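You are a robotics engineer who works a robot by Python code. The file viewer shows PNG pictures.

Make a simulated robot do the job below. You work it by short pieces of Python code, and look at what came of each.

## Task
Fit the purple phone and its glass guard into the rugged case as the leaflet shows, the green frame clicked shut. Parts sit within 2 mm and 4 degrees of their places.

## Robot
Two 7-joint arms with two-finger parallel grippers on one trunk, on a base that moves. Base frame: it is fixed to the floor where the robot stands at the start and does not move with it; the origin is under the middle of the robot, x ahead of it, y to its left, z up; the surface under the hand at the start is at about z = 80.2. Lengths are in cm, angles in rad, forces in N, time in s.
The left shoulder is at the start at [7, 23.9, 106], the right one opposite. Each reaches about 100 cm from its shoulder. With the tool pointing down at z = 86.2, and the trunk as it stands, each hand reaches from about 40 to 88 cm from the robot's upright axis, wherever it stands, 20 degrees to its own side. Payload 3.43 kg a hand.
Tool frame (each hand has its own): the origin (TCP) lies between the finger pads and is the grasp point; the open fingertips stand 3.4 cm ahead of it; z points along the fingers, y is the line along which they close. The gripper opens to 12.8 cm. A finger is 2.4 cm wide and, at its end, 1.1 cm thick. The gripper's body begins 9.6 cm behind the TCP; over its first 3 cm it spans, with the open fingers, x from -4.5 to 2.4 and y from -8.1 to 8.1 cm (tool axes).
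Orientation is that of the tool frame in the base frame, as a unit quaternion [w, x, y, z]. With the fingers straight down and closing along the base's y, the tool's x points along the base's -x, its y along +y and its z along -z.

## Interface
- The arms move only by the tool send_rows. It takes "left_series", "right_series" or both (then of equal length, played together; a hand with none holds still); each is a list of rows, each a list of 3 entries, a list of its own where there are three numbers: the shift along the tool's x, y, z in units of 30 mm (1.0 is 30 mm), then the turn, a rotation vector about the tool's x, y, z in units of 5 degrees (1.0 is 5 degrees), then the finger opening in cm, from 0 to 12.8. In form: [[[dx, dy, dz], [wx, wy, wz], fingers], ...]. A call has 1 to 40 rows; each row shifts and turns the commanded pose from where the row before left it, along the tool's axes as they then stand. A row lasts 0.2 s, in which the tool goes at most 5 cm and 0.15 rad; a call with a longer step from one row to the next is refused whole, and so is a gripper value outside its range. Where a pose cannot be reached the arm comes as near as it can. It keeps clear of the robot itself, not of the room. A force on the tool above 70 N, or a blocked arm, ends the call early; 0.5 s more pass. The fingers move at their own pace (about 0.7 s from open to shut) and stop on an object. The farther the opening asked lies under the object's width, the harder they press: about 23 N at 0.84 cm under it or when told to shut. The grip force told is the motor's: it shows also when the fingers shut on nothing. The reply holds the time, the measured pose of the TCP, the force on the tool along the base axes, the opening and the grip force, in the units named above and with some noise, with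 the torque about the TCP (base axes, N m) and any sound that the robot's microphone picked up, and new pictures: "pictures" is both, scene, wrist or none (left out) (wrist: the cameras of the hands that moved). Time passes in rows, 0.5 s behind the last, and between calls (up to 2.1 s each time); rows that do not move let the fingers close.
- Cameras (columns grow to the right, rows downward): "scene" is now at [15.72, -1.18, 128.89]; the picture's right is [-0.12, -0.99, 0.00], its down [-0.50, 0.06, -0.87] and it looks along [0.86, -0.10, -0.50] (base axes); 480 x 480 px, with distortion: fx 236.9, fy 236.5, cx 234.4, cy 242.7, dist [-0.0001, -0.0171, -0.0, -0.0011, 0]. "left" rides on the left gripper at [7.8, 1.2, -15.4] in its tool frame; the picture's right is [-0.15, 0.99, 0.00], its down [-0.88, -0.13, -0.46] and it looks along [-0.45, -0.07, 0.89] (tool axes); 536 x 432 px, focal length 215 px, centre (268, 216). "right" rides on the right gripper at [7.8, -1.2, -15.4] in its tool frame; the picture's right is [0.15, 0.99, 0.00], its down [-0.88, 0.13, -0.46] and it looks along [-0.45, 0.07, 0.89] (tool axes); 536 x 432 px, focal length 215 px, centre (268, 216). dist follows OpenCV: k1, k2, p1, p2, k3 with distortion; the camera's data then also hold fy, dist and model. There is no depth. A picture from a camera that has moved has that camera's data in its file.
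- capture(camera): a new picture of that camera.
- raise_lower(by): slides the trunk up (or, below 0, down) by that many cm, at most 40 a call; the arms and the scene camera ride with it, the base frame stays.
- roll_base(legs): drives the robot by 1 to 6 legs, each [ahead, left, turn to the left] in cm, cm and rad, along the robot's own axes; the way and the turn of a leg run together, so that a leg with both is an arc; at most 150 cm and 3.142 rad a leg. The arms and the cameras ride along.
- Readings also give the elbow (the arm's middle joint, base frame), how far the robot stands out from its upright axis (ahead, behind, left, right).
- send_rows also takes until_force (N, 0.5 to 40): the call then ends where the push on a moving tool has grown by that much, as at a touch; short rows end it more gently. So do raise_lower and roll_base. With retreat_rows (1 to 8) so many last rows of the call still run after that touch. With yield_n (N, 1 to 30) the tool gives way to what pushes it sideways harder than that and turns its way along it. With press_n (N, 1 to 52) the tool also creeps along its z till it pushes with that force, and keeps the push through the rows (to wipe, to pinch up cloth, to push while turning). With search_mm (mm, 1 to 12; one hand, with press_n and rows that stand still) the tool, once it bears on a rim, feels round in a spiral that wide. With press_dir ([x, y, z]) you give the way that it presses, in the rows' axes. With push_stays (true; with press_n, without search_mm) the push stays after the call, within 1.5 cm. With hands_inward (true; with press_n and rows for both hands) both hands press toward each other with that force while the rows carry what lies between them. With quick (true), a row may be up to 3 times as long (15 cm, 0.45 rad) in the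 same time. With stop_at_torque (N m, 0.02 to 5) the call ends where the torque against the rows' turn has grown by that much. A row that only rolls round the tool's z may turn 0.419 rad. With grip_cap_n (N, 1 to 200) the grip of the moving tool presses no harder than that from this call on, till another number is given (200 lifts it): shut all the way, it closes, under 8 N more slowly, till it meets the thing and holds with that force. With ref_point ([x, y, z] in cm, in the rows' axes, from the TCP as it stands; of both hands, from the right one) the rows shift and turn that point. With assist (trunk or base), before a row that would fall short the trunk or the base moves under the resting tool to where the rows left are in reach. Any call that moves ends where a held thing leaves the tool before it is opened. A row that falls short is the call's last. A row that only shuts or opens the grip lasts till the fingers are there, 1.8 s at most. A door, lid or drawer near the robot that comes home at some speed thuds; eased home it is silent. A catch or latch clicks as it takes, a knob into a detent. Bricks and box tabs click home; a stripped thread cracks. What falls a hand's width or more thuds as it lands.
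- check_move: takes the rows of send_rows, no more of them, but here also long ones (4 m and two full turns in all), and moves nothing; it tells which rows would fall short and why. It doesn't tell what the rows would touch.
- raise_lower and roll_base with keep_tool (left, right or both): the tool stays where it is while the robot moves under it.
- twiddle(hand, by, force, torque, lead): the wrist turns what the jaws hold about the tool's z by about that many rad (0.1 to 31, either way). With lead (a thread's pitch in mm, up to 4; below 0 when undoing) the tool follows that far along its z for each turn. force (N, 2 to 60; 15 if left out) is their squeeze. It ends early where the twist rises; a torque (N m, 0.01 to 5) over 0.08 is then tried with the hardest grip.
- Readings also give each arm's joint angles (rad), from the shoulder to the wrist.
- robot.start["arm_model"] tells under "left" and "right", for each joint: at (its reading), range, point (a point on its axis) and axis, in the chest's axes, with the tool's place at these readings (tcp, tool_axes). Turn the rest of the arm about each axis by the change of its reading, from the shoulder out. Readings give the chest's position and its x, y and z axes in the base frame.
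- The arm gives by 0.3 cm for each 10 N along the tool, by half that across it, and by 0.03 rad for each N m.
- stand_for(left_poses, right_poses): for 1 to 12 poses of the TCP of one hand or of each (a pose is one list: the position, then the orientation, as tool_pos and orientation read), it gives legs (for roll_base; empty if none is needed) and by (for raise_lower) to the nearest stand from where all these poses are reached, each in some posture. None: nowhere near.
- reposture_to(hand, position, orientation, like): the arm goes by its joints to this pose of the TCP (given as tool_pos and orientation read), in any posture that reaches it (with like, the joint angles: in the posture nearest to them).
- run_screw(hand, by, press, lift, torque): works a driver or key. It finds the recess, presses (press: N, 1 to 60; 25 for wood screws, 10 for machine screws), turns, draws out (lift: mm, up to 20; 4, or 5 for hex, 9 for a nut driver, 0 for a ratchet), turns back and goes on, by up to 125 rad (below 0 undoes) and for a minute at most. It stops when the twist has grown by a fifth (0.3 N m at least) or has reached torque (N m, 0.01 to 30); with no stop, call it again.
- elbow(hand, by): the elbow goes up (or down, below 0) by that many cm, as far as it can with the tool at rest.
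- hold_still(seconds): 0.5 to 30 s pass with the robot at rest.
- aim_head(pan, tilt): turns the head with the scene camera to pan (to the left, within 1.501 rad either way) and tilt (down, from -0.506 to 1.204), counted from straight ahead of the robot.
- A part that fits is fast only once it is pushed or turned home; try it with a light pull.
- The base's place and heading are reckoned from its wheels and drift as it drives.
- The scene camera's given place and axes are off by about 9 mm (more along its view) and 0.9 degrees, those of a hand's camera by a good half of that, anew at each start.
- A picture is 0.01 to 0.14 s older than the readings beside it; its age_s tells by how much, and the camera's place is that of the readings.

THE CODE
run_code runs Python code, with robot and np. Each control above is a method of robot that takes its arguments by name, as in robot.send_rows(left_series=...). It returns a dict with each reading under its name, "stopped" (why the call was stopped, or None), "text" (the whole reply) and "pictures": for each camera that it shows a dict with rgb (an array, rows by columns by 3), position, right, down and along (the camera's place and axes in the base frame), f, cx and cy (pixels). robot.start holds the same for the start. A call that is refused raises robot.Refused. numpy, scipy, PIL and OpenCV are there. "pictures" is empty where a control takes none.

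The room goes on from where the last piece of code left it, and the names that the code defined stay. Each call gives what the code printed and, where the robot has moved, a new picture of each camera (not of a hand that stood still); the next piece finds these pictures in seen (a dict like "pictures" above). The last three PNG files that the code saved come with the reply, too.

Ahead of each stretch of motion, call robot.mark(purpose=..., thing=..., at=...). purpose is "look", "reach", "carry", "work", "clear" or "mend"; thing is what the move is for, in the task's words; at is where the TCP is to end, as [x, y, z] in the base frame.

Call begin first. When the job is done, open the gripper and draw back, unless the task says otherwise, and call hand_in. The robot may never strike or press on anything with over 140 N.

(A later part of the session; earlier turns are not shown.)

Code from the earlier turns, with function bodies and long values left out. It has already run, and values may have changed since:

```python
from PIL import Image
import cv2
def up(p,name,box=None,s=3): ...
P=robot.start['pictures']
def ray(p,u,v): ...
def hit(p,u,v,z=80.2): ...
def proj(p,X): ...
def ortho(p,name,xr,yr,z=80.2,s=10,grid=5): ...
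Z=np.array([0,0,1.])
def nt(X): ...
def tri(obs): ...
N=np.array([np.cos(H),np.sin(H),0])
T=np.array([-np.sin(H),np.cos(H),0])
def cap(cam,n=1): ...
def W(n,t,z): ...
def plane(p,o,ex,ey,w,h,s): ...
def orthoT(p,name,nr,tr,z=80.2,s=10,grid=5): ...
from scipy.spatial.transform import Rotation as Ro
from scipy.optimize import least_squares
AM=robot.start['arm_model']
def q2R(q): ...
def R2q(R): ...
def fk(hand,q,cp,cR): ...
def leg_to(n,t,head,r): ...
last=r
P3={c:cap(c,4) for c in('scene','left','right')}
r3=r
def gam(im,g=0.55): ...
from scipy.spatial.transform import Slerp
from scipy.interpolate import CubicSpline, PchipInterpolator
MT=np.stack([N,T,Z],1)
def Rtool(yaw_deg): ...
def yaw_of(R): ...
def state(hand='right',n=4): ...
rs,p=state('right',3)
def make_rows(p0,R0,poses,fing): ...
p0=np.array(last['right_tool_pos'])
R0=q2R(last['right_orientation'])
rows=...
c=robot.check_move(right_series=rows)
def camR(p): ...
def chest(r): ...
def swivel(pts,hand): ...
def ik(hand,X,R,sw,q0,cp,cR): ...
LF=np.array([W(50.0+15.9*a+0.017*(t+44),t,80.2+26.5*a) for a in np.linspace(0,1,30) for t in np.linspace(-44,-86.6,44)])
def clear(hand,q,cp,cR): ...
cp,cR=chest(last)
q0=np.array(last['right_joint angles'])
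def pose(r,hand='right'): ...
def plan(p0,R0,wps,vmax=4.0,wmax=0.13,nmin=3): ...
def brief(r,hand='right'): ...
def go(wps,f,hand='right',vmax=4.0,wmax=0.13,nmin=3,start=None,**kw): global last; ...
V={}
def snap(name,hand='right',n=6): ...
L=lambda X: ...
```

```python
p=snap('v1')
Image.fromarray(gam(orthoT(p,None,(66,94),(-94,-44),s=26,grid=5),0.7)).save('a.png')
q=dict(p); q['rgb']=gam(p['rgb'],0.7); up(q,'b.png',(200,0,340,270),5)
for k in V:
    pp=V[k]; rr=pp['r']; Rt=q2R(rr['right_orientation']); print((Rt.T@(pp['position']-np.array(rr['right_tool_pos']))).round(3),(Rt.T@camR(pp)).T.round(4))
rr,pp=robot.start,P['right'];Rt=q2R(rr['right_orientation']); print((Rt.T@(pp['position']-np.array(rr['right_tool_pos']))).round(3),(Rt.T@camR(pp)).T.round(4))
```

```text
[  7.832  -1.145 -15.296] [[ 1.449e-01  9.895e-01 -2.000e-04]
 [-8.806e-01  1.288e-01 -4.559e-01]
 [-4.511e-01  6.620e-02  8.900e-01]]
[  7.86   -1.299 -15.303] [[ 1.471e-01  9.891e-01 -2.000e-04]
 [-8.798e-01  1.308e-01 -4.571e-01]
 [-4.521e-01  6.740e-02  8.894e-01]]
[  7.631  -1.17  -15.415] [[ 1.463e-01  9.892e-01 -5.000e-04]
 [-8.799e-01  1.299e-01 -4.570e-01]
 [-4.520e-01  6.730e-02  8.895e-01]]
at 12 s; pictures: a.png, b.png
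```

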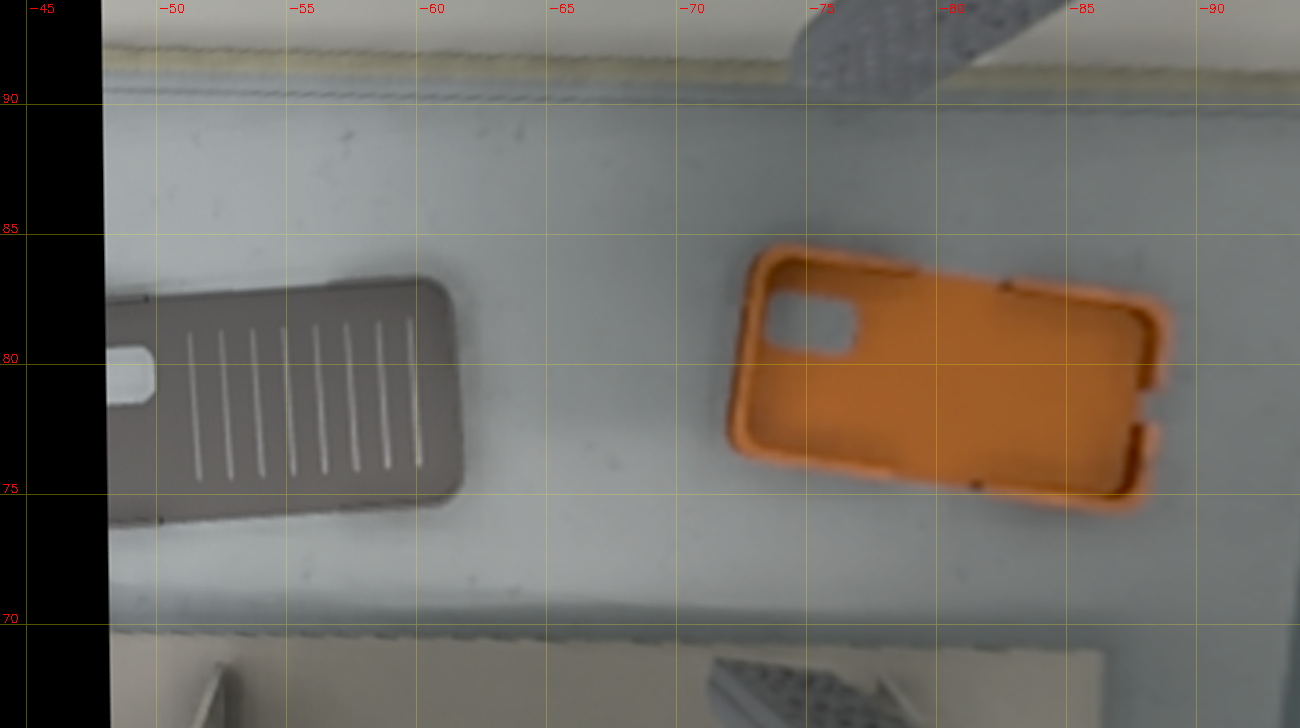

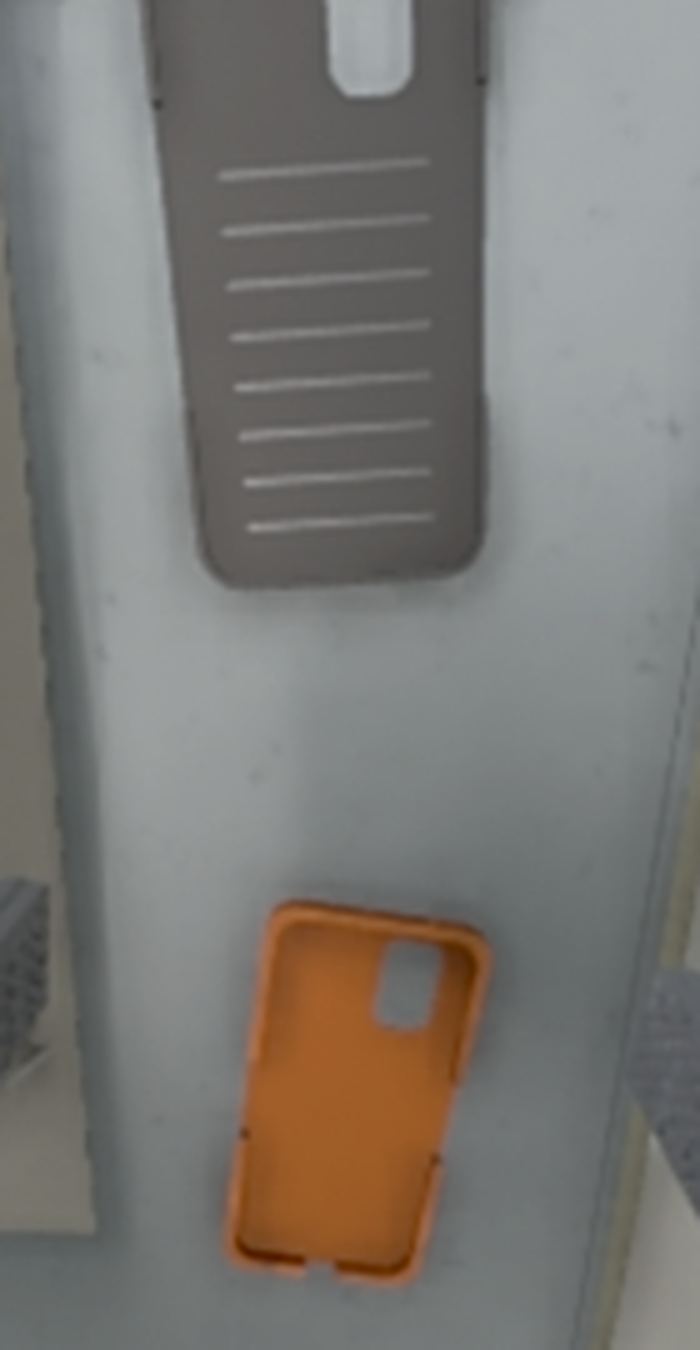

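```python
robot.mark(purpose="reach",thing="rugged case's orange liner",at=L(W(79.4,-79.5,90)))
last=robot.elbow(hand='right',by=10); brief(last)
go([(W(79.4,-79.5,90),Rtool(81.5))],10.4);
```

```text
stop: None | tcp [ 79.09 -68.09 102.08] yaw 82.03 tilt [ 0.26 -0.01] | F [-1.33  0.53  0.1 ] M [0.04 0.02 0.  ] | w 10.98 gf 0.0
   q [1.838, 0.719, -2.211, 1.347, -1.258, 1.171, -0.935] leaf 18.8 wall 16.4 sw 28 [ 49.14 -80.13 137.97] chest z 130.85 t 14.1
stop: None | tcp [ 78.97 -79.53  90.07] yaw 81.77 tilt [-0.15  0.06] | F [ 0.08 -0.42  0.6 ] M [ 0.02 -0.03  0.02] | w 10.42 gf 0.0
   q [1.56, 0.78, -2.122, 1.042, -1.271, 1.087, -1.243] leaf 8.6 wall 14.2 sw 29 [ 48.36 -82.32 128.77] chest z 130.83 t 16.0
   >> right joints allow a turn about the tool's z of: [4.363, -1.745]
at 16 s; pictures: scene, right
```

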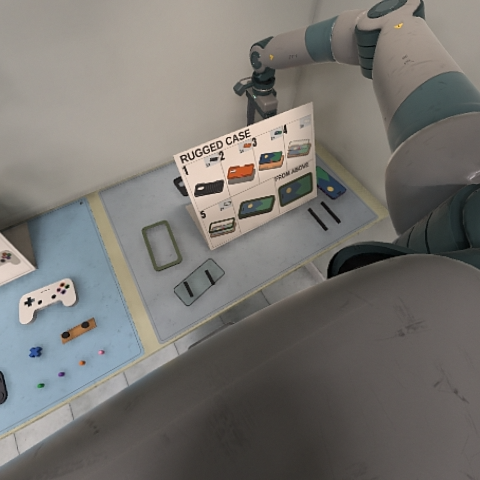

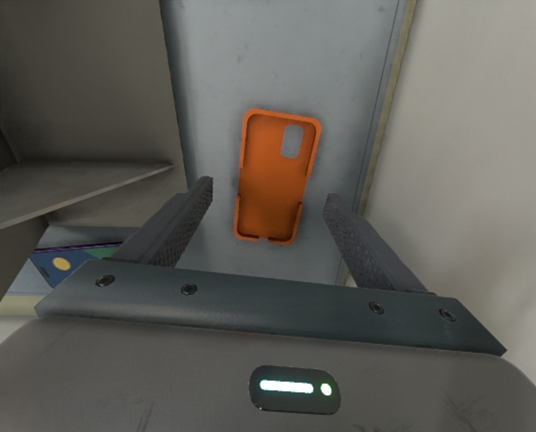

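```python
p=snap('v2')
def crop(p,box,s,g=0.7,step=10):
    x0,y0,x1,y1=box
    src=p['f32'] if 'f32' in p else p['rgb'].astype(np.float32)
    im=cv2.resize(src[y0:y1,x0:x1],None,fx=s,fy=s,interpolation=cv2.INTER_CUBIC)
    im=np.ascontiguousarray(gam(np.clip(im,0,255),g))
    if step:
        for x in range(-(-x0//step)*step,x1,step):
            c=int((x-x0+.5)*s); cv2.line(im,(c,0),(c,8),(255,255,0),1); cv2.putText(im,str(x),(c-12,20),0,0.4,(255,255,0),1)
            for y in range(-(-y0//step)*step,y1,step): cv2.circle(im,(c,int((y-y0+.5)*s)),1,(255,255,0),-1)
        for y in range(-(-y0//step)*step,y1,step):
            c=int((y-y0+.5)*s); cv2.line(im,(0,c),(8,c),(255,255,0),1); cv2.putText(im,str(y),(10,c+4),0,0.4,(255,255,0),1)
    return im
def save(im,n='a.png'): Image.fromarray(im).save(n)
save(np.vstack([np.hstack([crop(V[k],(170,165,230,225),10),crop(V[k],(310,182,370,242),10)]) for k in('v0','v2')]))
save(crop(p,(215,100,345,255),8,0.8),'b.png')
pp=p; rr=pp['r']; Rt=q2R(rr['right_orientation']); print((Rt.T@(pp['position']-np.array(rr['right_tool_pos']))).round(3),(Rt.T@camR(pp)).T.round(4))
```

```text
[  7.558  -0.897 -15.253] [[ 1.463e-01  9.892e-01  7.000e-04]
 [-8.813e-01  1.307e-01 -4.541e-01]
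 [-4.493e-01  6.590e-02  8.909e-01]]
at 16 s; pictures: a.png, b.png
```

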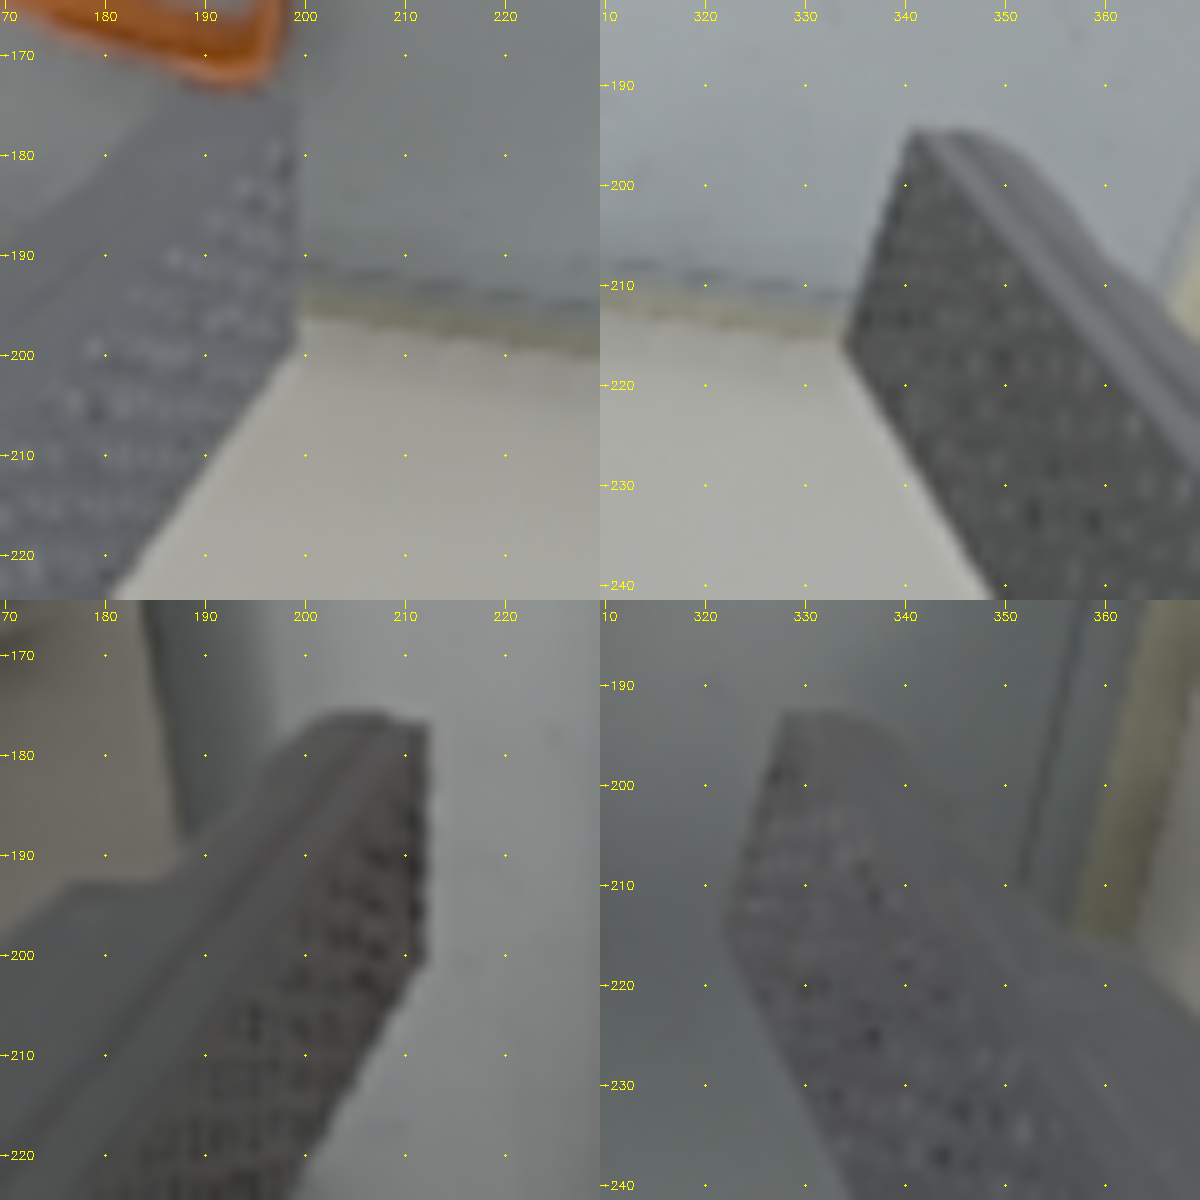

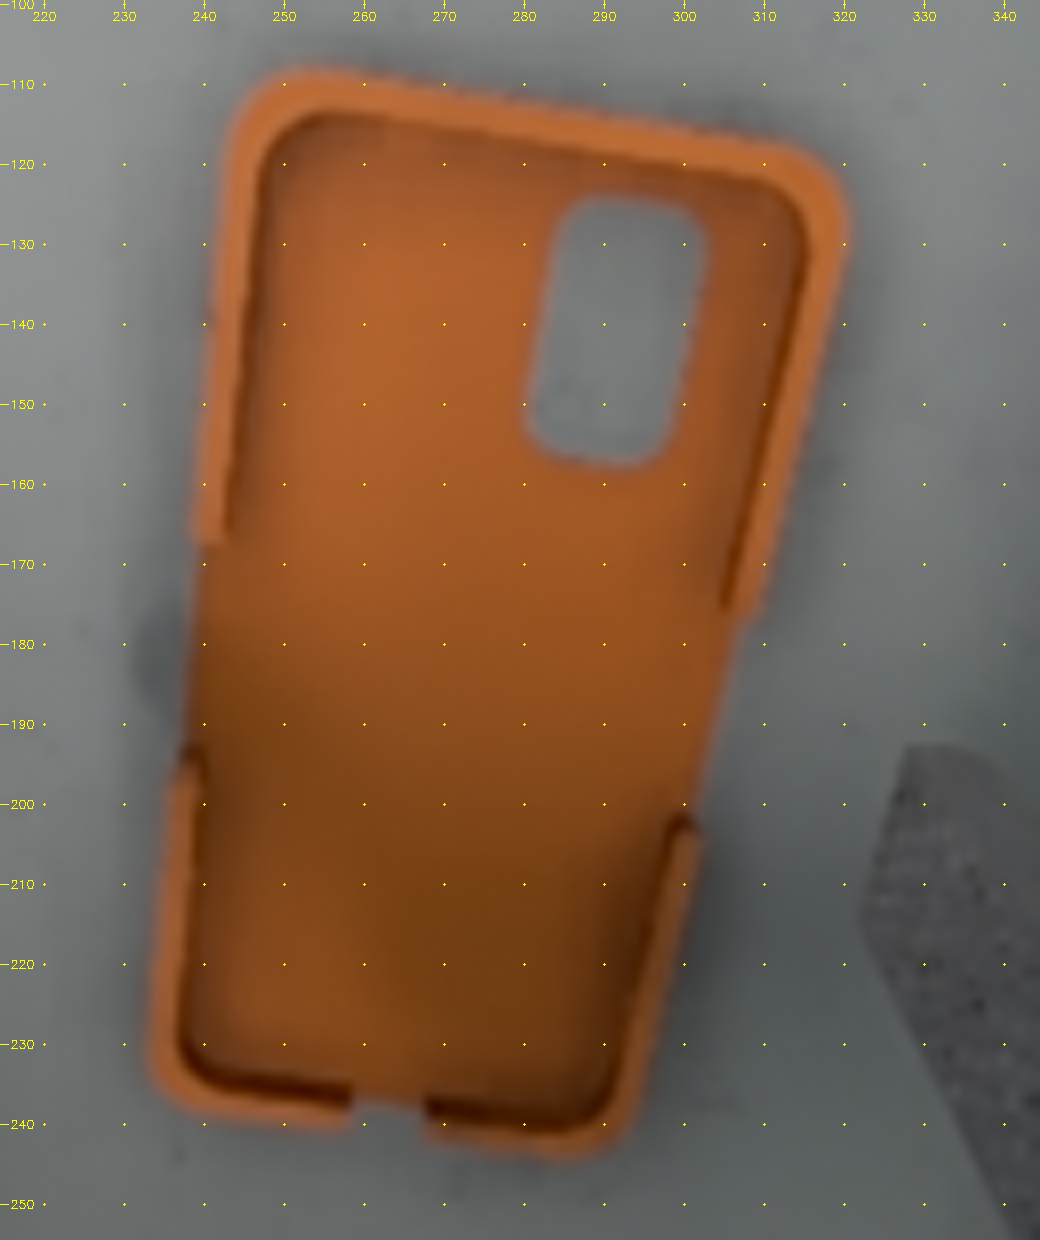

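```python
M0p=np.array([7.8,-1.16,-15.4]); al=-M0p/np.linalg.norm(M0p); ri=np.array([1.16,7.8,0]); ri/=np.linalg.norm(ri); M0R=np.stack([ri,np.cross(al,ri),al],1)
def tool_of(p):
    R=camR(p)@M0R.T; return np.array(p['position'])-R@M0p,R
CAL=np.zeros(6)
def cam_at(X,R,cal=None):
    cal=CAL if cal is None else cal
    Rc=R@M0R@Ro.from_rotvec(cal[3:6]).as_matrix()
    return dict(position=X+R@(M0p+cal[:3]),right=Rc[:,0],down=Rc[:,1],along=Rc[:,2],f=215.1,cx=267.5,cy=215.5)
def C(k,cal=None):
    p=V[k]; q=cam_at(*tool_of(p),cal); q['rgb']=p['rgb']; q['f32']=p['f32']; return q
def hits(p,uv,z):
    uv=np.asarray(uv,float); d=((uv[...,0:1]-p['cx'])*p['right']+(uv[...,1:2]-p['cy'])*p['down'])/p['f']+p['along']
    return p['position']+d*((z-p['position'][2])/d[...,2:3])
for k in V:
    X,R=tool_of(V[k]); print(k,nt(X),yaw_of(R),np.degrees(MT.T@R[:,2])[:2].round(2))
FING=[(12.8,-1,1,(199.3,174.6)),(12.8,-1,-1,(199.4,198.8)),(12.8,1,1,(340.6,194.1)),(12.8,1,-1,(333.6,216.0)),
      (10.42,-1,1,(212.7,176.6)),(10.42,-1,-1,(212.2,200.3)),(10.42,1,1,(327.6,192.4)),(10.42,1,-1,(321.6,214.6))]
c0=cam_at(np.zeros(3),np.eye(3))
for w,sy,sx,uv in FING: print(uv,proj(c0,[sx*1.2,sy*w/2,3.4]).round(1))
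def hp(k,nr,tr,s,z):
    p=C(k); q=dict(p); q['rgb']=np.log(p['f32'].mean(2)+5)
    g=plane(q,W(nr[1],tr[1],z),-T,-N,tr[1]-tr[0],nr[1]-nr[0],s)
    return cv2.GaussianBlur(g,(0,0),0.1*s)-cv2.GaussianBlur(g,(0,0),0.6*s)
save(np.vstack([np.clip(128+hp(k,(68,93),(-100,-45),16,80.2)*1500,0,255).astype(np.uint8) for k in('v0','v1','v2')]))
```

```text
v0 [ 72.13 -54.52 125.51] 179.67292734586772 [-0.1   0.04]
v1 [ 78.97 -68.03 101.94] 82.1854130308767 [ 0.27 -0.1 ]
v2 [ 79.18 -79.78  89.91] 81.72767907306137 [-0.19  0.16]
(199.3, 174.6) [199.1 177.2]
(199.4, 198.8) [199.  201.5]
(340.6, 194.1) [336.7 196.7]
(333.6, 216.0) [329.7 219. ]
(212.7, 176.6) [212.4 179.1]
(212.2, 200.3) [211.6 203.2]
(327.6, 192.4) [324.4 194.9]
(321.6, 214.6) [318.  217.4]
at 16 s; pictures: a.png
```

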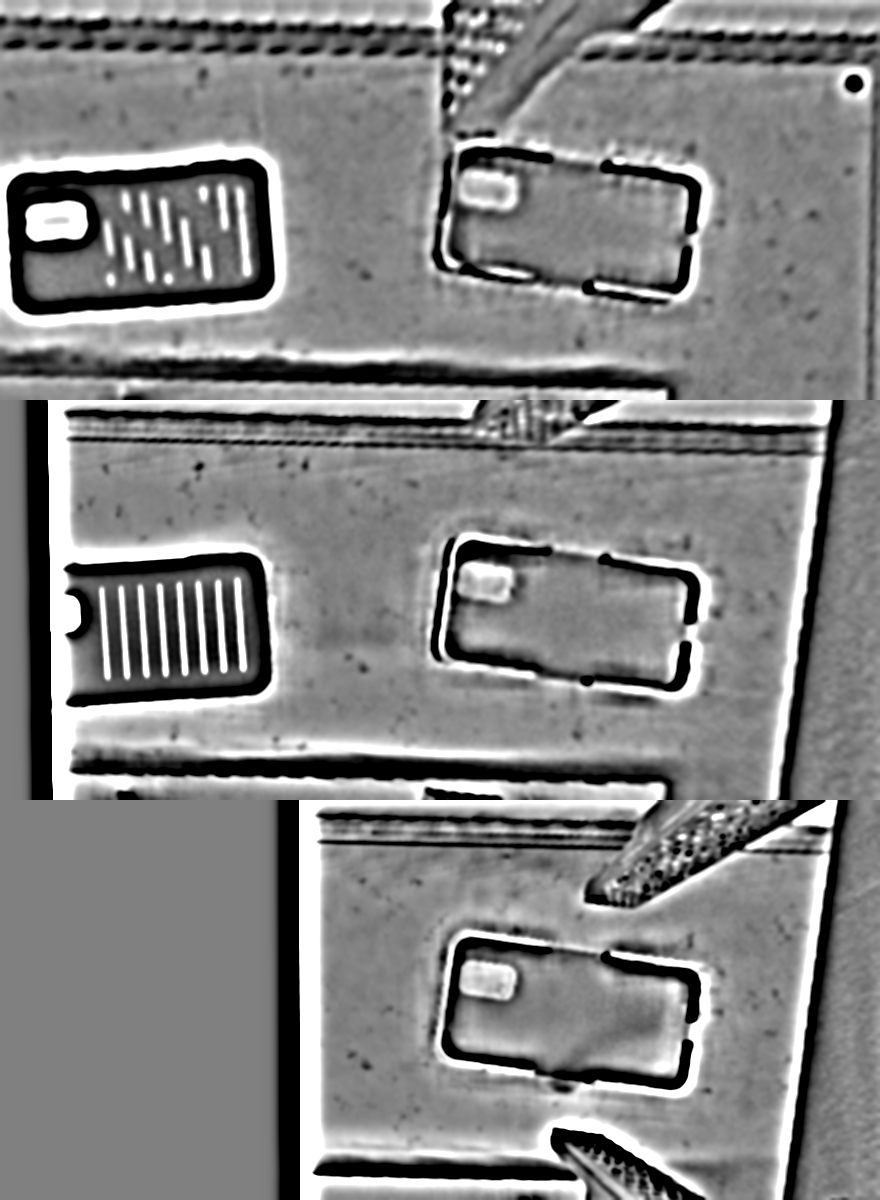

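```python
from scipy import ndimage as ndi
NR=(33,91); TR=(-101,-19); SS=14
def selfmask(k):
    w=V[k]['r']['right_width']; m=np.ones((432,536),np.uint8); c0=cam_at(np.zeros(3),np.eye(3))
    cv2.fillPoly(m,[np.array([[0,240],[535,295],[535,431],[0,431]])],0)
    for sy in(-1,1):
        pts=np.array([[x,sy*(w/2+dy),z] for x in(-1.4,1.4) for z,dys in((3.6,(-.2,1.4)),(0,(-.2,2.4)),(-9.6,(-.2,2.4))) for dy in dys])
        cv2.fillConvexPoly(m,cv2.convexHull(proj(c0,pts).astype(np.int32)),0)
    m[:2]=0; m[:,:2]=0; m[:,-2:]=0
    return m
HP={}
def prep(k,z=80.2):
    p=C(k); q=dict(p); o=W(NR[1],TR[1],z); a=(o,-T,-N,TR[1]-TR[0],NR[1]-NR[0],SS)
    q['rgb']=p['f32']; im=plane(q,*a); q['rgb']=selfmask(k).astype(np.float32); m=plane(q,*a)>0.9
    g=np.log(np.maximum(im.mean(2),0)+5)
    m&=(im[...,2]>=im[...,0]*0.97)&(im[...,2]<im[...,0]*1.3)&(im.mean(2)>50)
    g1=cv2.GaussianBlur(g,(0,0),0.1*SS); h=g1-cv2.GaussianBlur(g,(0,0),0.35*SS)
    g2=cv2.GaussianBlur(g,(0,0),0.25*SS); gr=np.hypot(*np.gradient(g2))*SS
    m&=gr<0.16
    nn=NR[1]-np.arange(m.shape[0])/SS; tt=TR[1]-np.arange(m.shape[1])/SS
    m&=((nn<89.3)&(nn>34))[:,None]; m&=((tt>-98)&(tt<-21.5))[None]
    m&=~(((nn>49)&(nn<70.3))[:,None]&((tt>-87.3)&(tt<-43.3))[None])
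    m=ndi.binary_erosion(m,iterations=4)
    HP[k]=(np.where(m,h,0).astype(np.float32),m,p,z)
def match(ka,kb,rad=1.0,thr=0.72):
    ha,ma,pa,z=HP[ka]; hb,mb,pb,z=HP[kb]; out=[]; hw=11; R_=int(rad*SS)
    mn=(ha==ndi.minimum_filter(ha,15))&(ha<-0.007)&ndi.binary_erosion(ma,iterations=4)
    for y,x in zip(*np.nonzero(mn)):
        if min(y,x)<hw+R_+1 or y>=ha.shape[0]-hw-R_-1 or x>=ha.shape[1]-hw-R_-1 or not mb[y,x]: continue
        res=cv2.matchTemplate(hb[y-hw-R_:y+hw+R_+1,x-hw-R_:x+hw+R_+1],ha[y-hw:y+hw+1,x-hw:x+hw+1],cv2.TM_CCOEFF_NORMED)
        j,i=np.unravel_index(res.argmax(),res.shape)
        if res[j,i]<thr or min(i,j)==0 or max(i,j)==2*R_: continue
        sp=lambda a,b,c:0.5*(a-c)/(a-2*b+c)
        dx=i-R_+sp(*res[j,i-1:i+2]); dy=j-R_+sp(*res[j-1:j+2,i])
        yy,xx=int(round(y+dy)),int(round(x+dx))
        if not mb[yy-3:yy+4,xx-3:xx+4].all(): continue
        A=W(NR[1]-y/SS,TR[1]-x/SS,z); B=W(NR[1]-(y+dy)/SS,TR[1]-(x+dx)/SS,z)
        out.append(np.r_[proj(pa,A),proj(pb,B),nt(A)[:2],nt(B-A)[:2],res[j,i]])
    return np.array(out).reshape(-1,9)
for k in V: prep(k)
MA={}
for a,b in(('v1','v0'),('v2','v0'),('v2','v1')):
    MA[a,b]=match(a,b); print(a,b,len(MA[a,b])); print(MA[a,b][:,4:].round(2))
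```

```text
v1 v0 25
[[ 8.829e+01 -6.321e+01 -4.400e-01 -2.100e-01  7.500e-01]
 [ 8.779e+01 -6.736e+01 -4.300e-01 -1.900e-01  7.900e-01]
 [ 8.771e+01 -5.657e+01 -4.400e-01 -1.100e-01  8.000e-01]
 [ 8.771e+01 -7.086e+01 -5.400e-01 -1.900e-01  8.400e-01]
 [ 8.736e+01 -6.814e+01 -4.400e-01 -1.900e-01  7.900e-01]
 [ 8.679e+01 -6.907e+01 -5.100e-01 -1.900e-01  7.600e-01]
 [ 8.657e+01 -5.064e+01 -4.600e-01 -2.500e-01  8.000e-01]
 [ 8.657e+01 -8.514e+01 -4.700e-01 -2.200e-01  7.700e-01]
 [ 8.629e+01 -5.000e+01 -4.600e-01 -2.200e-01  7.600e-01]
 [ 8.586e+01 -5.236e+01 -4.100e-01 -2.300e-01  8.200e-01]
 [ 8.571e+01 -8.600e+01 -3.400e-01 -2.500e-01  8.300e-01]
 [ 8.564e+01 -8.107e+01 -4.000e-01 -1.100e-01  8.500e-01]
 [ 8.543e+01 -5.557e+01 -4.500e-01 -1.900e-01  8.600e-01]
 [ 8.393e+01 -8.793e+01 -3.500e-01 -2.900e-01  8.700e-01]
 [ 7.986e+01 -6.907e+01 -4.000e-01 -1.600e-01  7.700e-01]
 [ 7.693e+01 -6.679e+01 -4.700e-01 -1.700e-01  8.100e-01]
 [ 7.621e+01 -6.771e+01 -4.500e-01 -1.600e-01  9.400e-01]
 [ 7.521e+01 -6.436e+01 -5.000e-01 -1.400e-01  8.400e-01]
 [ 7.421e+01 -6.586e+01 -3.200e-01 -6.000e-02  8.000e-01]
 [ 7.350e+01 -7.086e+01 -4.700e-01 -1.700e-01  7.600e-01]
 [ 7.314e+01 -7.000e+01 -4.900e-01 -1.600e-01  8.000e-01]
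 [ 7.236e+01 -6.950e+01 -5.000e-01 -1.800e-01  7.200e-01]
 [ 7.207e+01 -8.100e+01 -5.700e-01 -1.800e-01  8.800e-01]
 [ 7.136e+01 -8.771e+01 -5.400e-01 -2.200e-01  7.400e-01]
 [ 6.714e+01 -8.864e+01 -4.800e-01 -1.600e-01  7.600e-01]]
v2 v0 13
[[ 8.793e+01 -6.764e+01 -5.900e-01  5.000e-02  7.700e-01]
 [ 8.643e+01 -7.000e+01 -6.600e-01 -4.000e-02  7.500e-01]
 [ 8.621e+01 -6.721e+01 -5.100e-01  1.500e-01  8.200e-01]
 [ 8.093e+01 -9.193e+01 -5.800e-01 -2.000e-02  7.300e-01]
 [ 8.007e+01 -9.214e+01 -5.900e-01 -3.000e-02  7.200e-01]
 [ 8.000e+01 -6.936e+01 -5.500e-01  3.000e-02  8.100e-01]
 [ 7.864e+01 -6.807e+01 -6.100e-01  7.000e-02  7.700e-01]
 [ 7.707e+01 -6.693e+01 -6.300e-01  4.000e-02  9.000e-01]
 [ 7.636e+01 -6.786e+01 -6.200e-01  2.000e-02  9.400e-01]
 [ 7.436e+01 -6.600e+01 -5.000e-01  5.000e-02  7.300e-01]
 [ 7.364e+01 -7.100e+01 -6.000e-01  3.000e-02  8.100e-01]
 [ 7.321e+01 -7.021e+01 -6.000e-01  5.000e-02  7.700e-01]
 [ 7.157e+01 -8.786e+01 -6.900e-01 -7.000e-02  7.400e-01]]
v2 v1 21
[[ 8.793e+01 -6.764e+01 -1.500e-01  2.400e-01  8.300e-01]
 [ 8.786e+01 -7.114e+01 -1.000e-01  2.900e-01  7.900e-01]
 [ 8.714e+01 -6.857e+01 -1.100e-01  2.700e-01  8.400e-01]
 [ 8.714e+01 -7.714e+01 -1.400e-01  2.000e-01  8.800e-01]
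 [ 8.686e+01 -6.929e+01 -1.000e-01  2.300e-01  8.000e-01]
 [ 8.643e+01 -7.000e+01 -1.000e-01  1.800e-01  8.300e-01]
 [ 8.621e+01 -6.721e+01 -1.200e-01  2.000e-01  8.300e-01]
 [ 8.600e+01 -6.943e+01 -1.100e-01  2.300e-01  8.700e-01]
 [ 8.550e+01 -7.250e+01 -1.500e-01  2.700e-01  8.600e-01]
 [ 8.221e+01 -9.007e+01 -2.000e-02  2.000e-02  7.400e-01]
 [ 8.000e+01 -6.936e+01 -1.500e-01  2.200e-01  7.700e-01]
 [ 7.993e+01 -6.543e+01 -1.800e-01  2.100e-01  7.600e-01]
 [ 7.707e+01 -6.693e+01 -1.600e-01  1.900e-01  9.300e-01]
 [ 7.636e+01 -6.786e+01 -1.600e-01  1.900e-01  9.700e-01]
 [ 7.457e+01 -7.071e+01 -1.600e-01  2.100e-01  7.900e-01]
 [ 7.436e+01 -6.600e+01 -1.800e-01  1.600e-01  8.300e-01]
 [ 7.386e+01 -7.657e+01 -9.000e-02  2.900e-01  8.200e-01]
 [ 7.364e+01 -7.100e+01 -1.300e-01  2.100e-01  9.400e-01]
 [ 7.321e+01 -7.021e+01 -1.300e-01  2.000e-01  9.500e-01]
 [ 7.257e+01 -6.971e+01 -2.200e-01  2.100e-01  7.800e-01]
 [ 7.157e+01 -8.786e+01 -1.800e-01  1.700e-01  7.400e-01]]
at 16 s; pictures: none, as the robot has not moved
```

```python
np.set_printoptions(suppress=True,linewidth=160)
DP={}; Z0=80.2
def prior_pose(k):
    X,R=tool_of(V[k]); X2,R2=pose(V[k]['r'])
    return 0.5*(X+X2),Ro.from_matrix(np.array([R,R2])).mean().as_matrix()
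PP={}
def tp(k,d=None):
    if k not in PP: PP[k]=prior_pose(k)
    X,R=PP[k]; d=DP.get(k,np.zeros(6)) if d is None else d
    return X+d[:3],Ro.from_rotvec(d[3:]).as_matrix()@R
def C(k,cal=None,d=None):
    p=V[k]; q=cam_at(*tp(k,d),cal); q['rgb']=p['rgb']; q['f32']=p['f32']; return q
ZPRI=[80.2,0.2]
def ba(verbose=True):
    global CAL,Z0
    ks=list(V)
    def f(x):
        cal=x[:6]; z0=x[6]; hw=x[7]; ds={k:x[8+6*i:14+6*i] for i,k in enumerate(ks)}
        res=[cal[:3]/0.35,cal[3:]/0.007,[(z0-ZPRI[0])/ZPRI[1],(hw-1.2)/0.05]]
        c0=cam_at(np.zeros(3),np.eye(3),cal)
        for w,sy,sx,uv in FING: res.append((proj(c0,[sx*hw,sy*w/2,3.4])-uv)/0.35)
        for k in ks: res+= [ds[k][:3]/0.08,ds[k][3:]/0.002]
        cs={k:C(k,cal,ds[k]) for k in ks}
        for (a,b),m in MA.items():
            if len(m)==0: continue
            A=hits(cs[a],m[:,0:2],z0); B=hits(cs[b],m[:,2:4],z0)
            sg=0.2*np.hypot(np.linalg.norm(A-cs[a]['position'],axis=1),np.linalg.norm(B-cs[b]['position'],axis=1))/215
            e=((A-B)[:,:2]/sg[:,None]).ravel(); res.append(np.sign(e)*np.sqrt(4*np.log1p(e*e/4)))
        return np.concatenate(res)
    x0=np.r_[CAL,Z0,1.2,np.concatenate([DP.get(k,np.zeros(6)) for k in ks])]
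    s=least_squares(f,x0,x_scale='jac'); x=s.x; CAL=x[:6].copy(); Z0=x[6]
    sd=np.sqrt(np.diag(np.linalg.inv(s.jac.T@s.jac)))
    for i,k in enumerate(ks): DP[k]=x[8+6*i:14+6*i].copy()
    if verbose:
        print('cal',CAL.round(4),'sd',sd[:6].round(4),'z0 %.3f +- %.3f hw %.3f'%(Z0,sd[6],x[7]),'rms %.2f'%np.sqrt(np.mean(s.fun**2)))
        for k in ks[-4:]:
            X,R=tp(k); print(k,nt(X),'yaw %.2f'%yaw_of(R),np.degrees(MT.T@R[:,2])[:2].round(2),'| vs reading',nt(X-pose(V[k]['r'])[0]),'vs cam',nt(X-tool_of(V[k])[0]))
ba()
def rrect(Lh,Wh,r,step=0.25):
    pts=[];nr=[]
    for x in np.arange(-Lh+r,Lh-r+1e-6,step):
        for s in(-1,1): pts.append((x/(Lh-r),s,0,s))
    for y in np.arange(-Wh+r,Wh-r+1e-6,step):
        for s in(-1,1): pts.append((s,y/(Wh-r),s,0))
    for a in np.radians([15,30,45,60,75]):
        for sx in(-1,1):
            for sy in(-1,1): pts.append((sx,sy,sx*np.cos(a),sy*np.sin(a)))
    return np.array(pts)
def rr_xy(U,Lh,Wh,r): return U[:,:2]*[Lh-r,Wh-r]+U[:,2:]*r
def place(xy,n,t,yaw,z):
    a=np.radians(yaw); ex=np.cos(a)*N+np.sin(a)*T; ey=np.cross(Z,ex); xy=np.atleast_2d(xy)
    return W(n,t,0)+xy[:,:1]*ex+xy[:,1:2]*ey+np.reshape(z,(-1,1))*Z
def edges(img,uv,nv,rad=2.5,sign=0):
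    s=np.arange(-rad-1,rad+1.01,0.25); pts=uv[:,None]+s[None,:,None]*nv[:,None]
    tv=np.stack([-nv[:,1],nv[:,0]],1); pr=0
    for o in(-0.7,0,0.7):
        q=pts+o*tv[:,None]; pr=pr+ndi.map_coordinates(img,[q[...,1],q[...,0]],order=3,mode='nearest')/3
    g=ndi.gaussian_filter1d(pr,1.6,axis=1,order=1)*4
    g=np.abs(g) if sign==0 else g*sign
    i=g[:,4:-4].argmax(1)+4; k=np.arange(len(uv)); a,b,c=g[k,i-1],g[k,i],g[k,i+1]
    ok=(b>=a)&(b>=c)
    off=s[i]+0.25*np.clip(0.5*(a-c)/np.minimum(a-2*b+c,-1e-9),-1,1)
    return uv+off[:,None]*nv,np.where(ok,b,0)
def draw(im,box,s,uv,col=(0,255,255)):
    for u,v in uv:
        if abs(u)<2000 and abs(v)<2000: cv2.circle(im,(int((u-box[0]+.5)*s),int((v-box[1]+.5)*s)),1,col,-1)
p=C('v2')
a=gam(orthoT(p,None,(72,87),(-91,-70),z=81.0,s=55,grid=1),0.75); save(a)
```

```text
cal [-0.4003 -0.0713  0.3672 -0.0017 -0.0033  0.0049] sd [0.0418 0.0511 0.0378 0.0019 0.0023 0.0017] z0 79.901 +- 0.112 hw 1.151 rms 0.64
v0 [ 72.11 -54.59 125.54] yaw 179.71 [-0.17 -0.  ] | vs reading [-0.05 -0.07 -0.07] vs cam [-0.02 -0.07  0.03]
v1 [ 79.07 -68.05 102.  ] yaw 82.15 [ 0.29 -0.09] | vs reading [-0.03  0.04 -0.03] vs cam [ 0.1  -0.02  0.05]
v2 [ 79.07 -79.6   90.05] yaw 81.78 [-0.15  0.09] | vs reading [ 0.1  -0.06 -0.02] vs cam [-0.11  0.19  0.14]
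at 16 s; pictures: a.png
```

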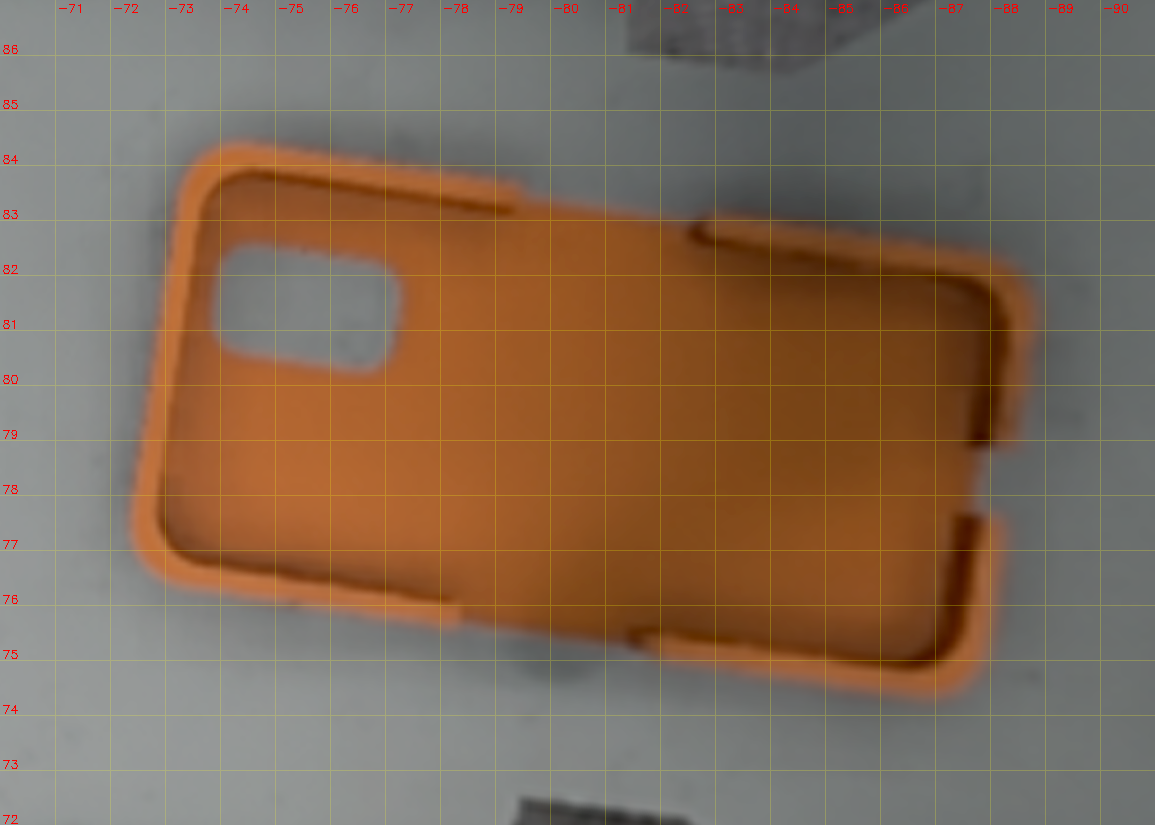

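```python
def fit_rr(cams,chan,x0,free,sel,sign=0,rad=2.5,it=4,thr=1.5,prior=None,show=None):
    # x = n,t,yaw,z,Lh,Wh,r ; sel(xy,U,cam)->mask
    x=np.array(x0,float); U0=rrect(*x[4:7])
    for i in range(it):
        obs=[]
        for c in cams:
            xy=rr_xy(U0,*x[4:7]); U=U0[sel(xy,U0,c)]; xy=rr_xy(U,*x[4:7])
            uv=proj(c,place(xy,*x[:4])); tg=proj(c,place(xy+0.02*np.stack([-U[:,3],U[:,2]],1),*x[:4]))-uv; ou=proj(c,place(xy+0.02*U[:,2:],*x[:4]))-uv
            nv=np.stack([tg[:,1],-tg[:,0]],1); nv/=np.linalg.norm(nv,axis=1)[:,None]; nv*=np.sign((nv*ou).sum(1))[:,None]
            ins=(uv[:,0]>4)&(uv[:,0]<531)&(uv[:,1]>4)&(uv[:,1]<427)
            if 'mask' in c: ins&=c['mask'][np.clip(uv[:,1].round().astype(int),0,431),np.clip(uv[:,0].round().astype(int),0,535)]>0
            e,g=edges(chan(c['f32']),uv,nv,rad if i<2 else min(rad,1.5),sign); ok=ins&(g>thr)
            obs.append((c,U[ok],e[ok],nv[ok]))
        def f(v):
            y=x.copy(); y[free]=v
            r=[((proj(c,place(rr_xy(U,*y[4:7]),*y[:4]))-e)*nv).sum(1) for c,U,e,nv in obs]
            if prior: r.append([(y[j]-m)/s*0.3 for j,m,s in prior])
            return np.concatenate(r)
        s=least_squares(f,x[free],loss='soft_l1',f_scale=0.3); x[free]=s.x
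    print('fit n,t,yaw,z,Lh,Wh,r',x.round(3),'pts',[len(o[1]) for o in obs],'mad %.2f px'%np.median(np.abs(s.fun)))
    if show:
        c,U,e,nv=obs[-1]; uv=proj(c,place(rr_xy(U0,*x[4:7]),*x[:4])); box=(max(0,int(uv[:,0].min())-12),max(0,int(uv[:,1].min())-12),min(536,int(uv[:,0].max())+12),min(432,int(uv[:,1].max())+12))
        sc=int(min(10,1300/max(box[2]-box[0],box[3]-box[1]))); im=crop(c,box,sc,0.7,0); draw(im,box,sc,uv); draw(im,box,sc,e,(255,0,255)); save(im,show)
    return x
def CM(k): c=C(k); c['mask']=selfmask(k); return c
orange=lambda im: im[...,0]-im[...,2]
gray=lambda im: im.mean(2)
def sil(x):
    def sel(xy,U,c):
        Pw=place(xy,*x[:4]); nw=place(xy+U[:,2:],*x[:4])-Pw
        return ((c['position']-Pw)*nw).sum(1)<1.0
    return sel
x0=[79.35,-80.6,81.5,80.9,7.85,4.03,1.2]
selL=lambda xy,U,c: sil(x0)(xy,U,c)&(np.abs(xy[:,0])>2.1)&~((xy[:,0]<0)&(np.abs(xy[:,1])<1))
LIN=fit_rr([CM('v0'),CM('v1'),CM('v2')],orange,x0,[0,1,2,3,4,5,6],selL,sign=-1,show='a.png')
x1=[78.4,-53.7,94,80.6,8.15,4.35,1.5]
selS=lambda xy,U,c: sil(x1)(xy,U,c)&(np.abs(xy[:,0])>3.9)
SH=fit_rr([CM('v0'),CM('v1')],gray,x1,[0,1,2,4,5,6],selS,sign=1,show='b.png')
save(gam(orthoT(C('v1'),None,(72,85),(-64,-44),z=80.6,s=55,grid=1),0.6),'c.png')
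```

```text
fit n,t,yaw,z,Lh,Wh,r [ 79.37  -80.631  81.439  80.922   7.908   4.084   1.222] pts [48, 103, 134] mad 0.07 px
fit n,t,yaw,z,Lh,Wh,r [ 78.56  -54.042  93.725  80.6     8.166   4.402   1.506] pts [84, 63] mad 0.12 px
at 16 s; pictures: a.png, b.png, c.png
```

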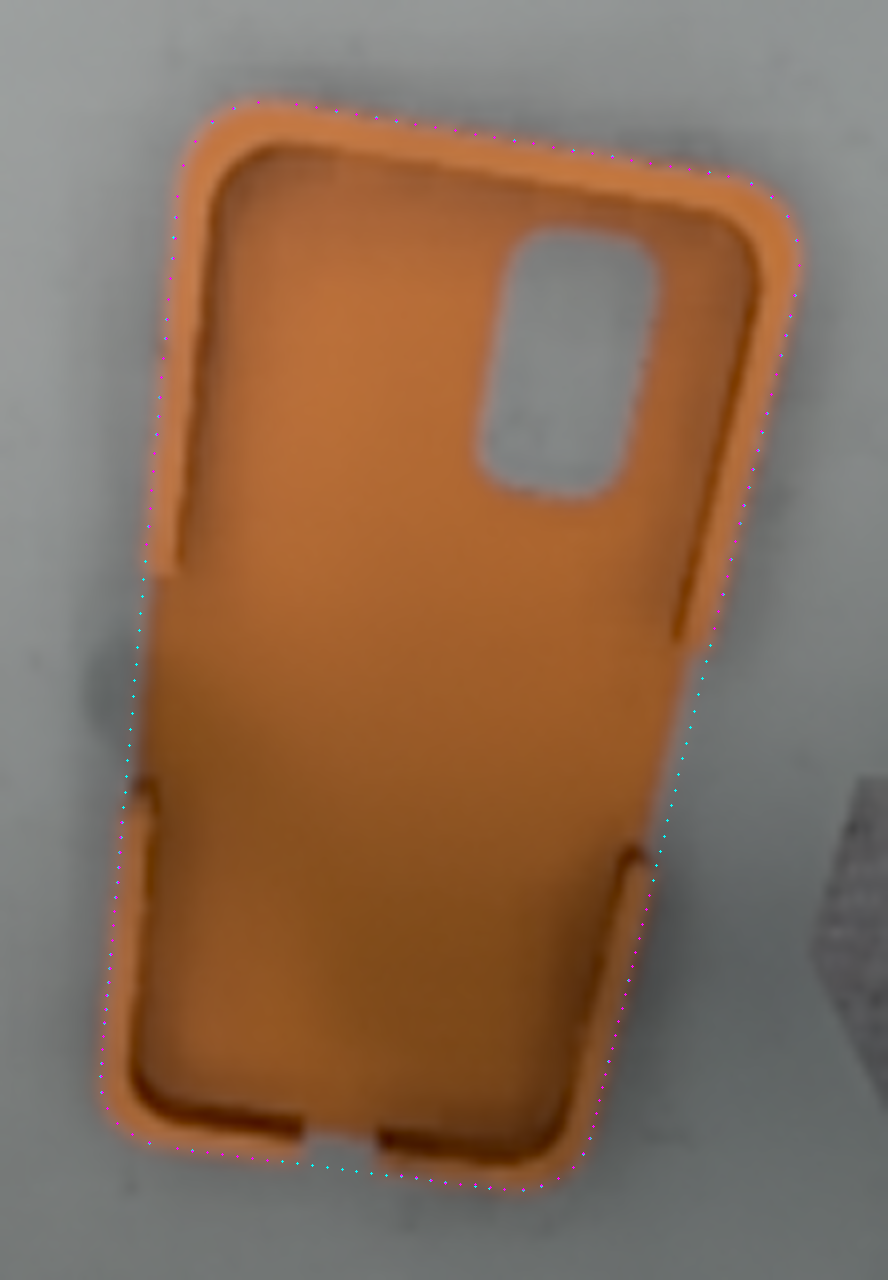

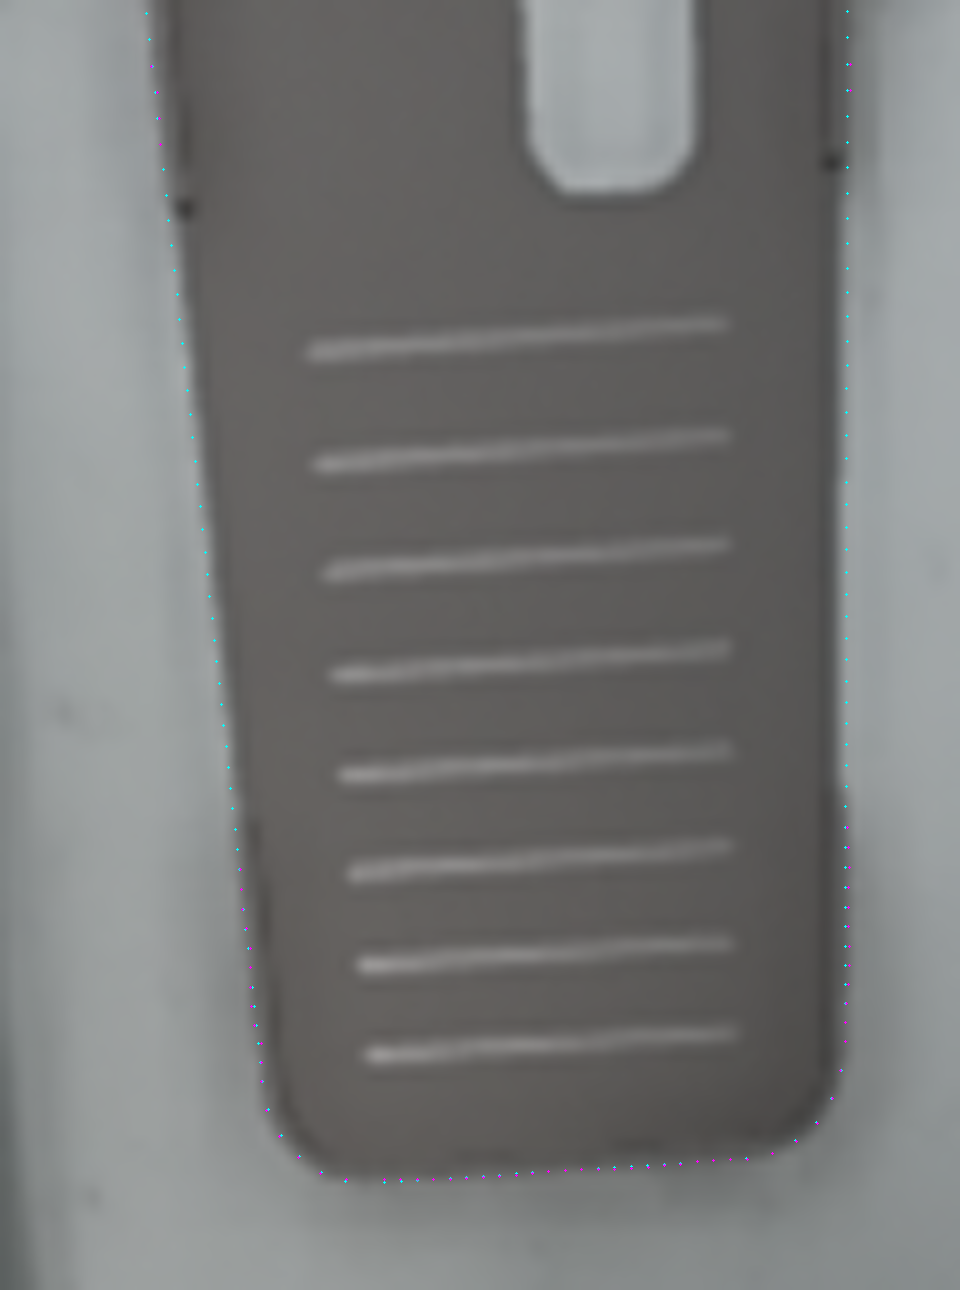

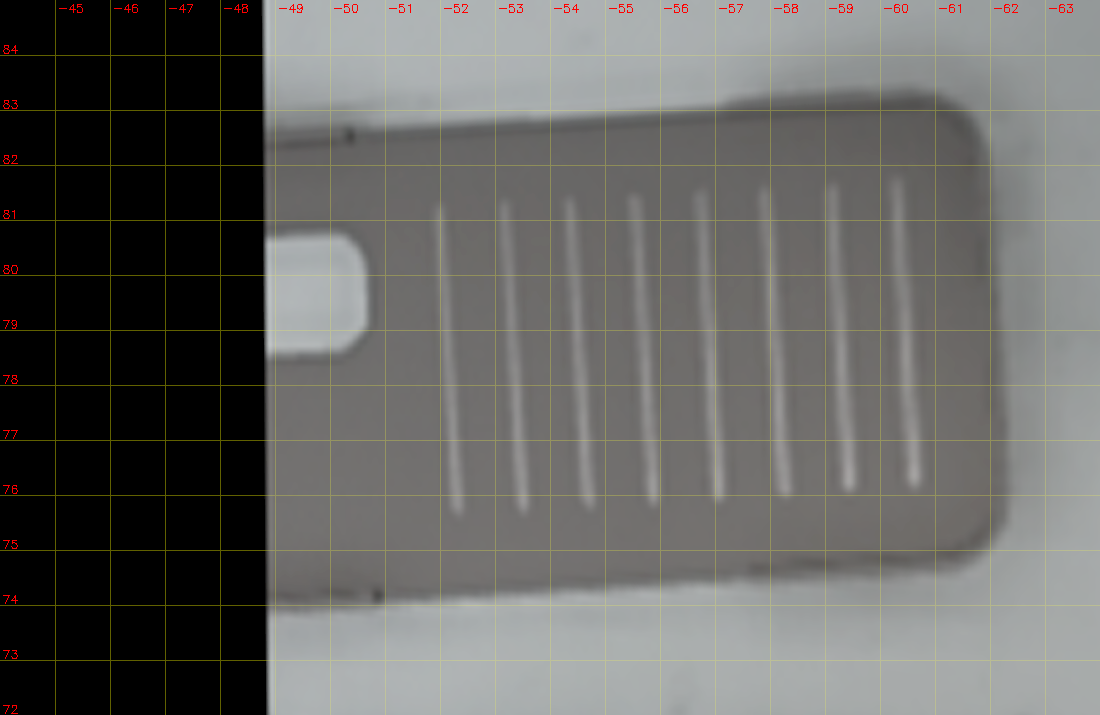

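```python
def see(name,pairs=None,n=6,rad=0.6):
    snap(name,n=n); prep(name,Z0)
    ks=[k for k in V if k!=name and k in HP] if pairs is None else pairs
    for k in ks:
        if abs(HP[k][3]-Z0)>1e-6: prep(k,Z0)
        m=match(name,k,rad=rad,thr=0.75)
        if len(m)>=4:
            d=m[:,6:8]-np.median(m[:,6:8],0); m=m[np.linalg.norm(d,axis=1)<0.25]
        if len(m)>=4: MA[name,k]=m[np.argsort(-m[:,8])[:40]]
    print({k[1]:len(m) for k,m in MA.items() if k[0]==name})
    ba(False); X,R=tp(name)
    print(name,nt(X),'yaw %.2f'%yaw_of(R),'tilt',np.degrees(MT.T@R[:,2])[:2].round(2),'| vs reading',nt(X-pose(V[name]['r'])[0]),'vs cam',nt(X-tool_of(V[name])[0]),'z0 %.3f'%Z0,'cal',CAL.round(4))
    return X,R
G=place([-1.85,0],*LIN[:3],83.7)[0]
robot.mark(purpose="reach",thing="rugged case's orange liner",at=L(G))
go([(G+2.5*Z,Rtool(LIN[2])),(G,Rtool(LIN[2]))],9.8,vmax=1.0,start=tp('v2'),until_force=5)
X,R=see('v3'); print('target',nt(G))
```

```text
stop: None | tcp [ 79.2  -82.49  83.66] yaw 81.26 tilt [-0.2   0.16] | F [-0.28 -0.42  0.  ] M [ 0.01 -0.01 -0.01] | w 9.81 gf 0.1
   q [1.403, 0.726, -2.07, 0.824, -1.22, 1.044, -1.389] leaf 3.5 wall 16.0 sw 31 [ 49.19 -80.47 123.63] chest z 130.83 t 20.1
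   >> right joints allow a turn about the tool's z of: [4.538, -1.571]
{'v1': 4, 'v2': 9}
v3 [ 79.26 -82.49  83.66] yaw 81.28 tilt [-0.15  0.18] | vs reading [ 0.05 -0.   -0.  ] vs cam [-0.05  0.02  0.06] z0 79.869 cal [-0.4004 -0.0832  0.3669 -0.0018 -0.0027  0.0051]
target [ 79.09 -82.46  83.7 ]
at 20 s; pictures: scene, right
```

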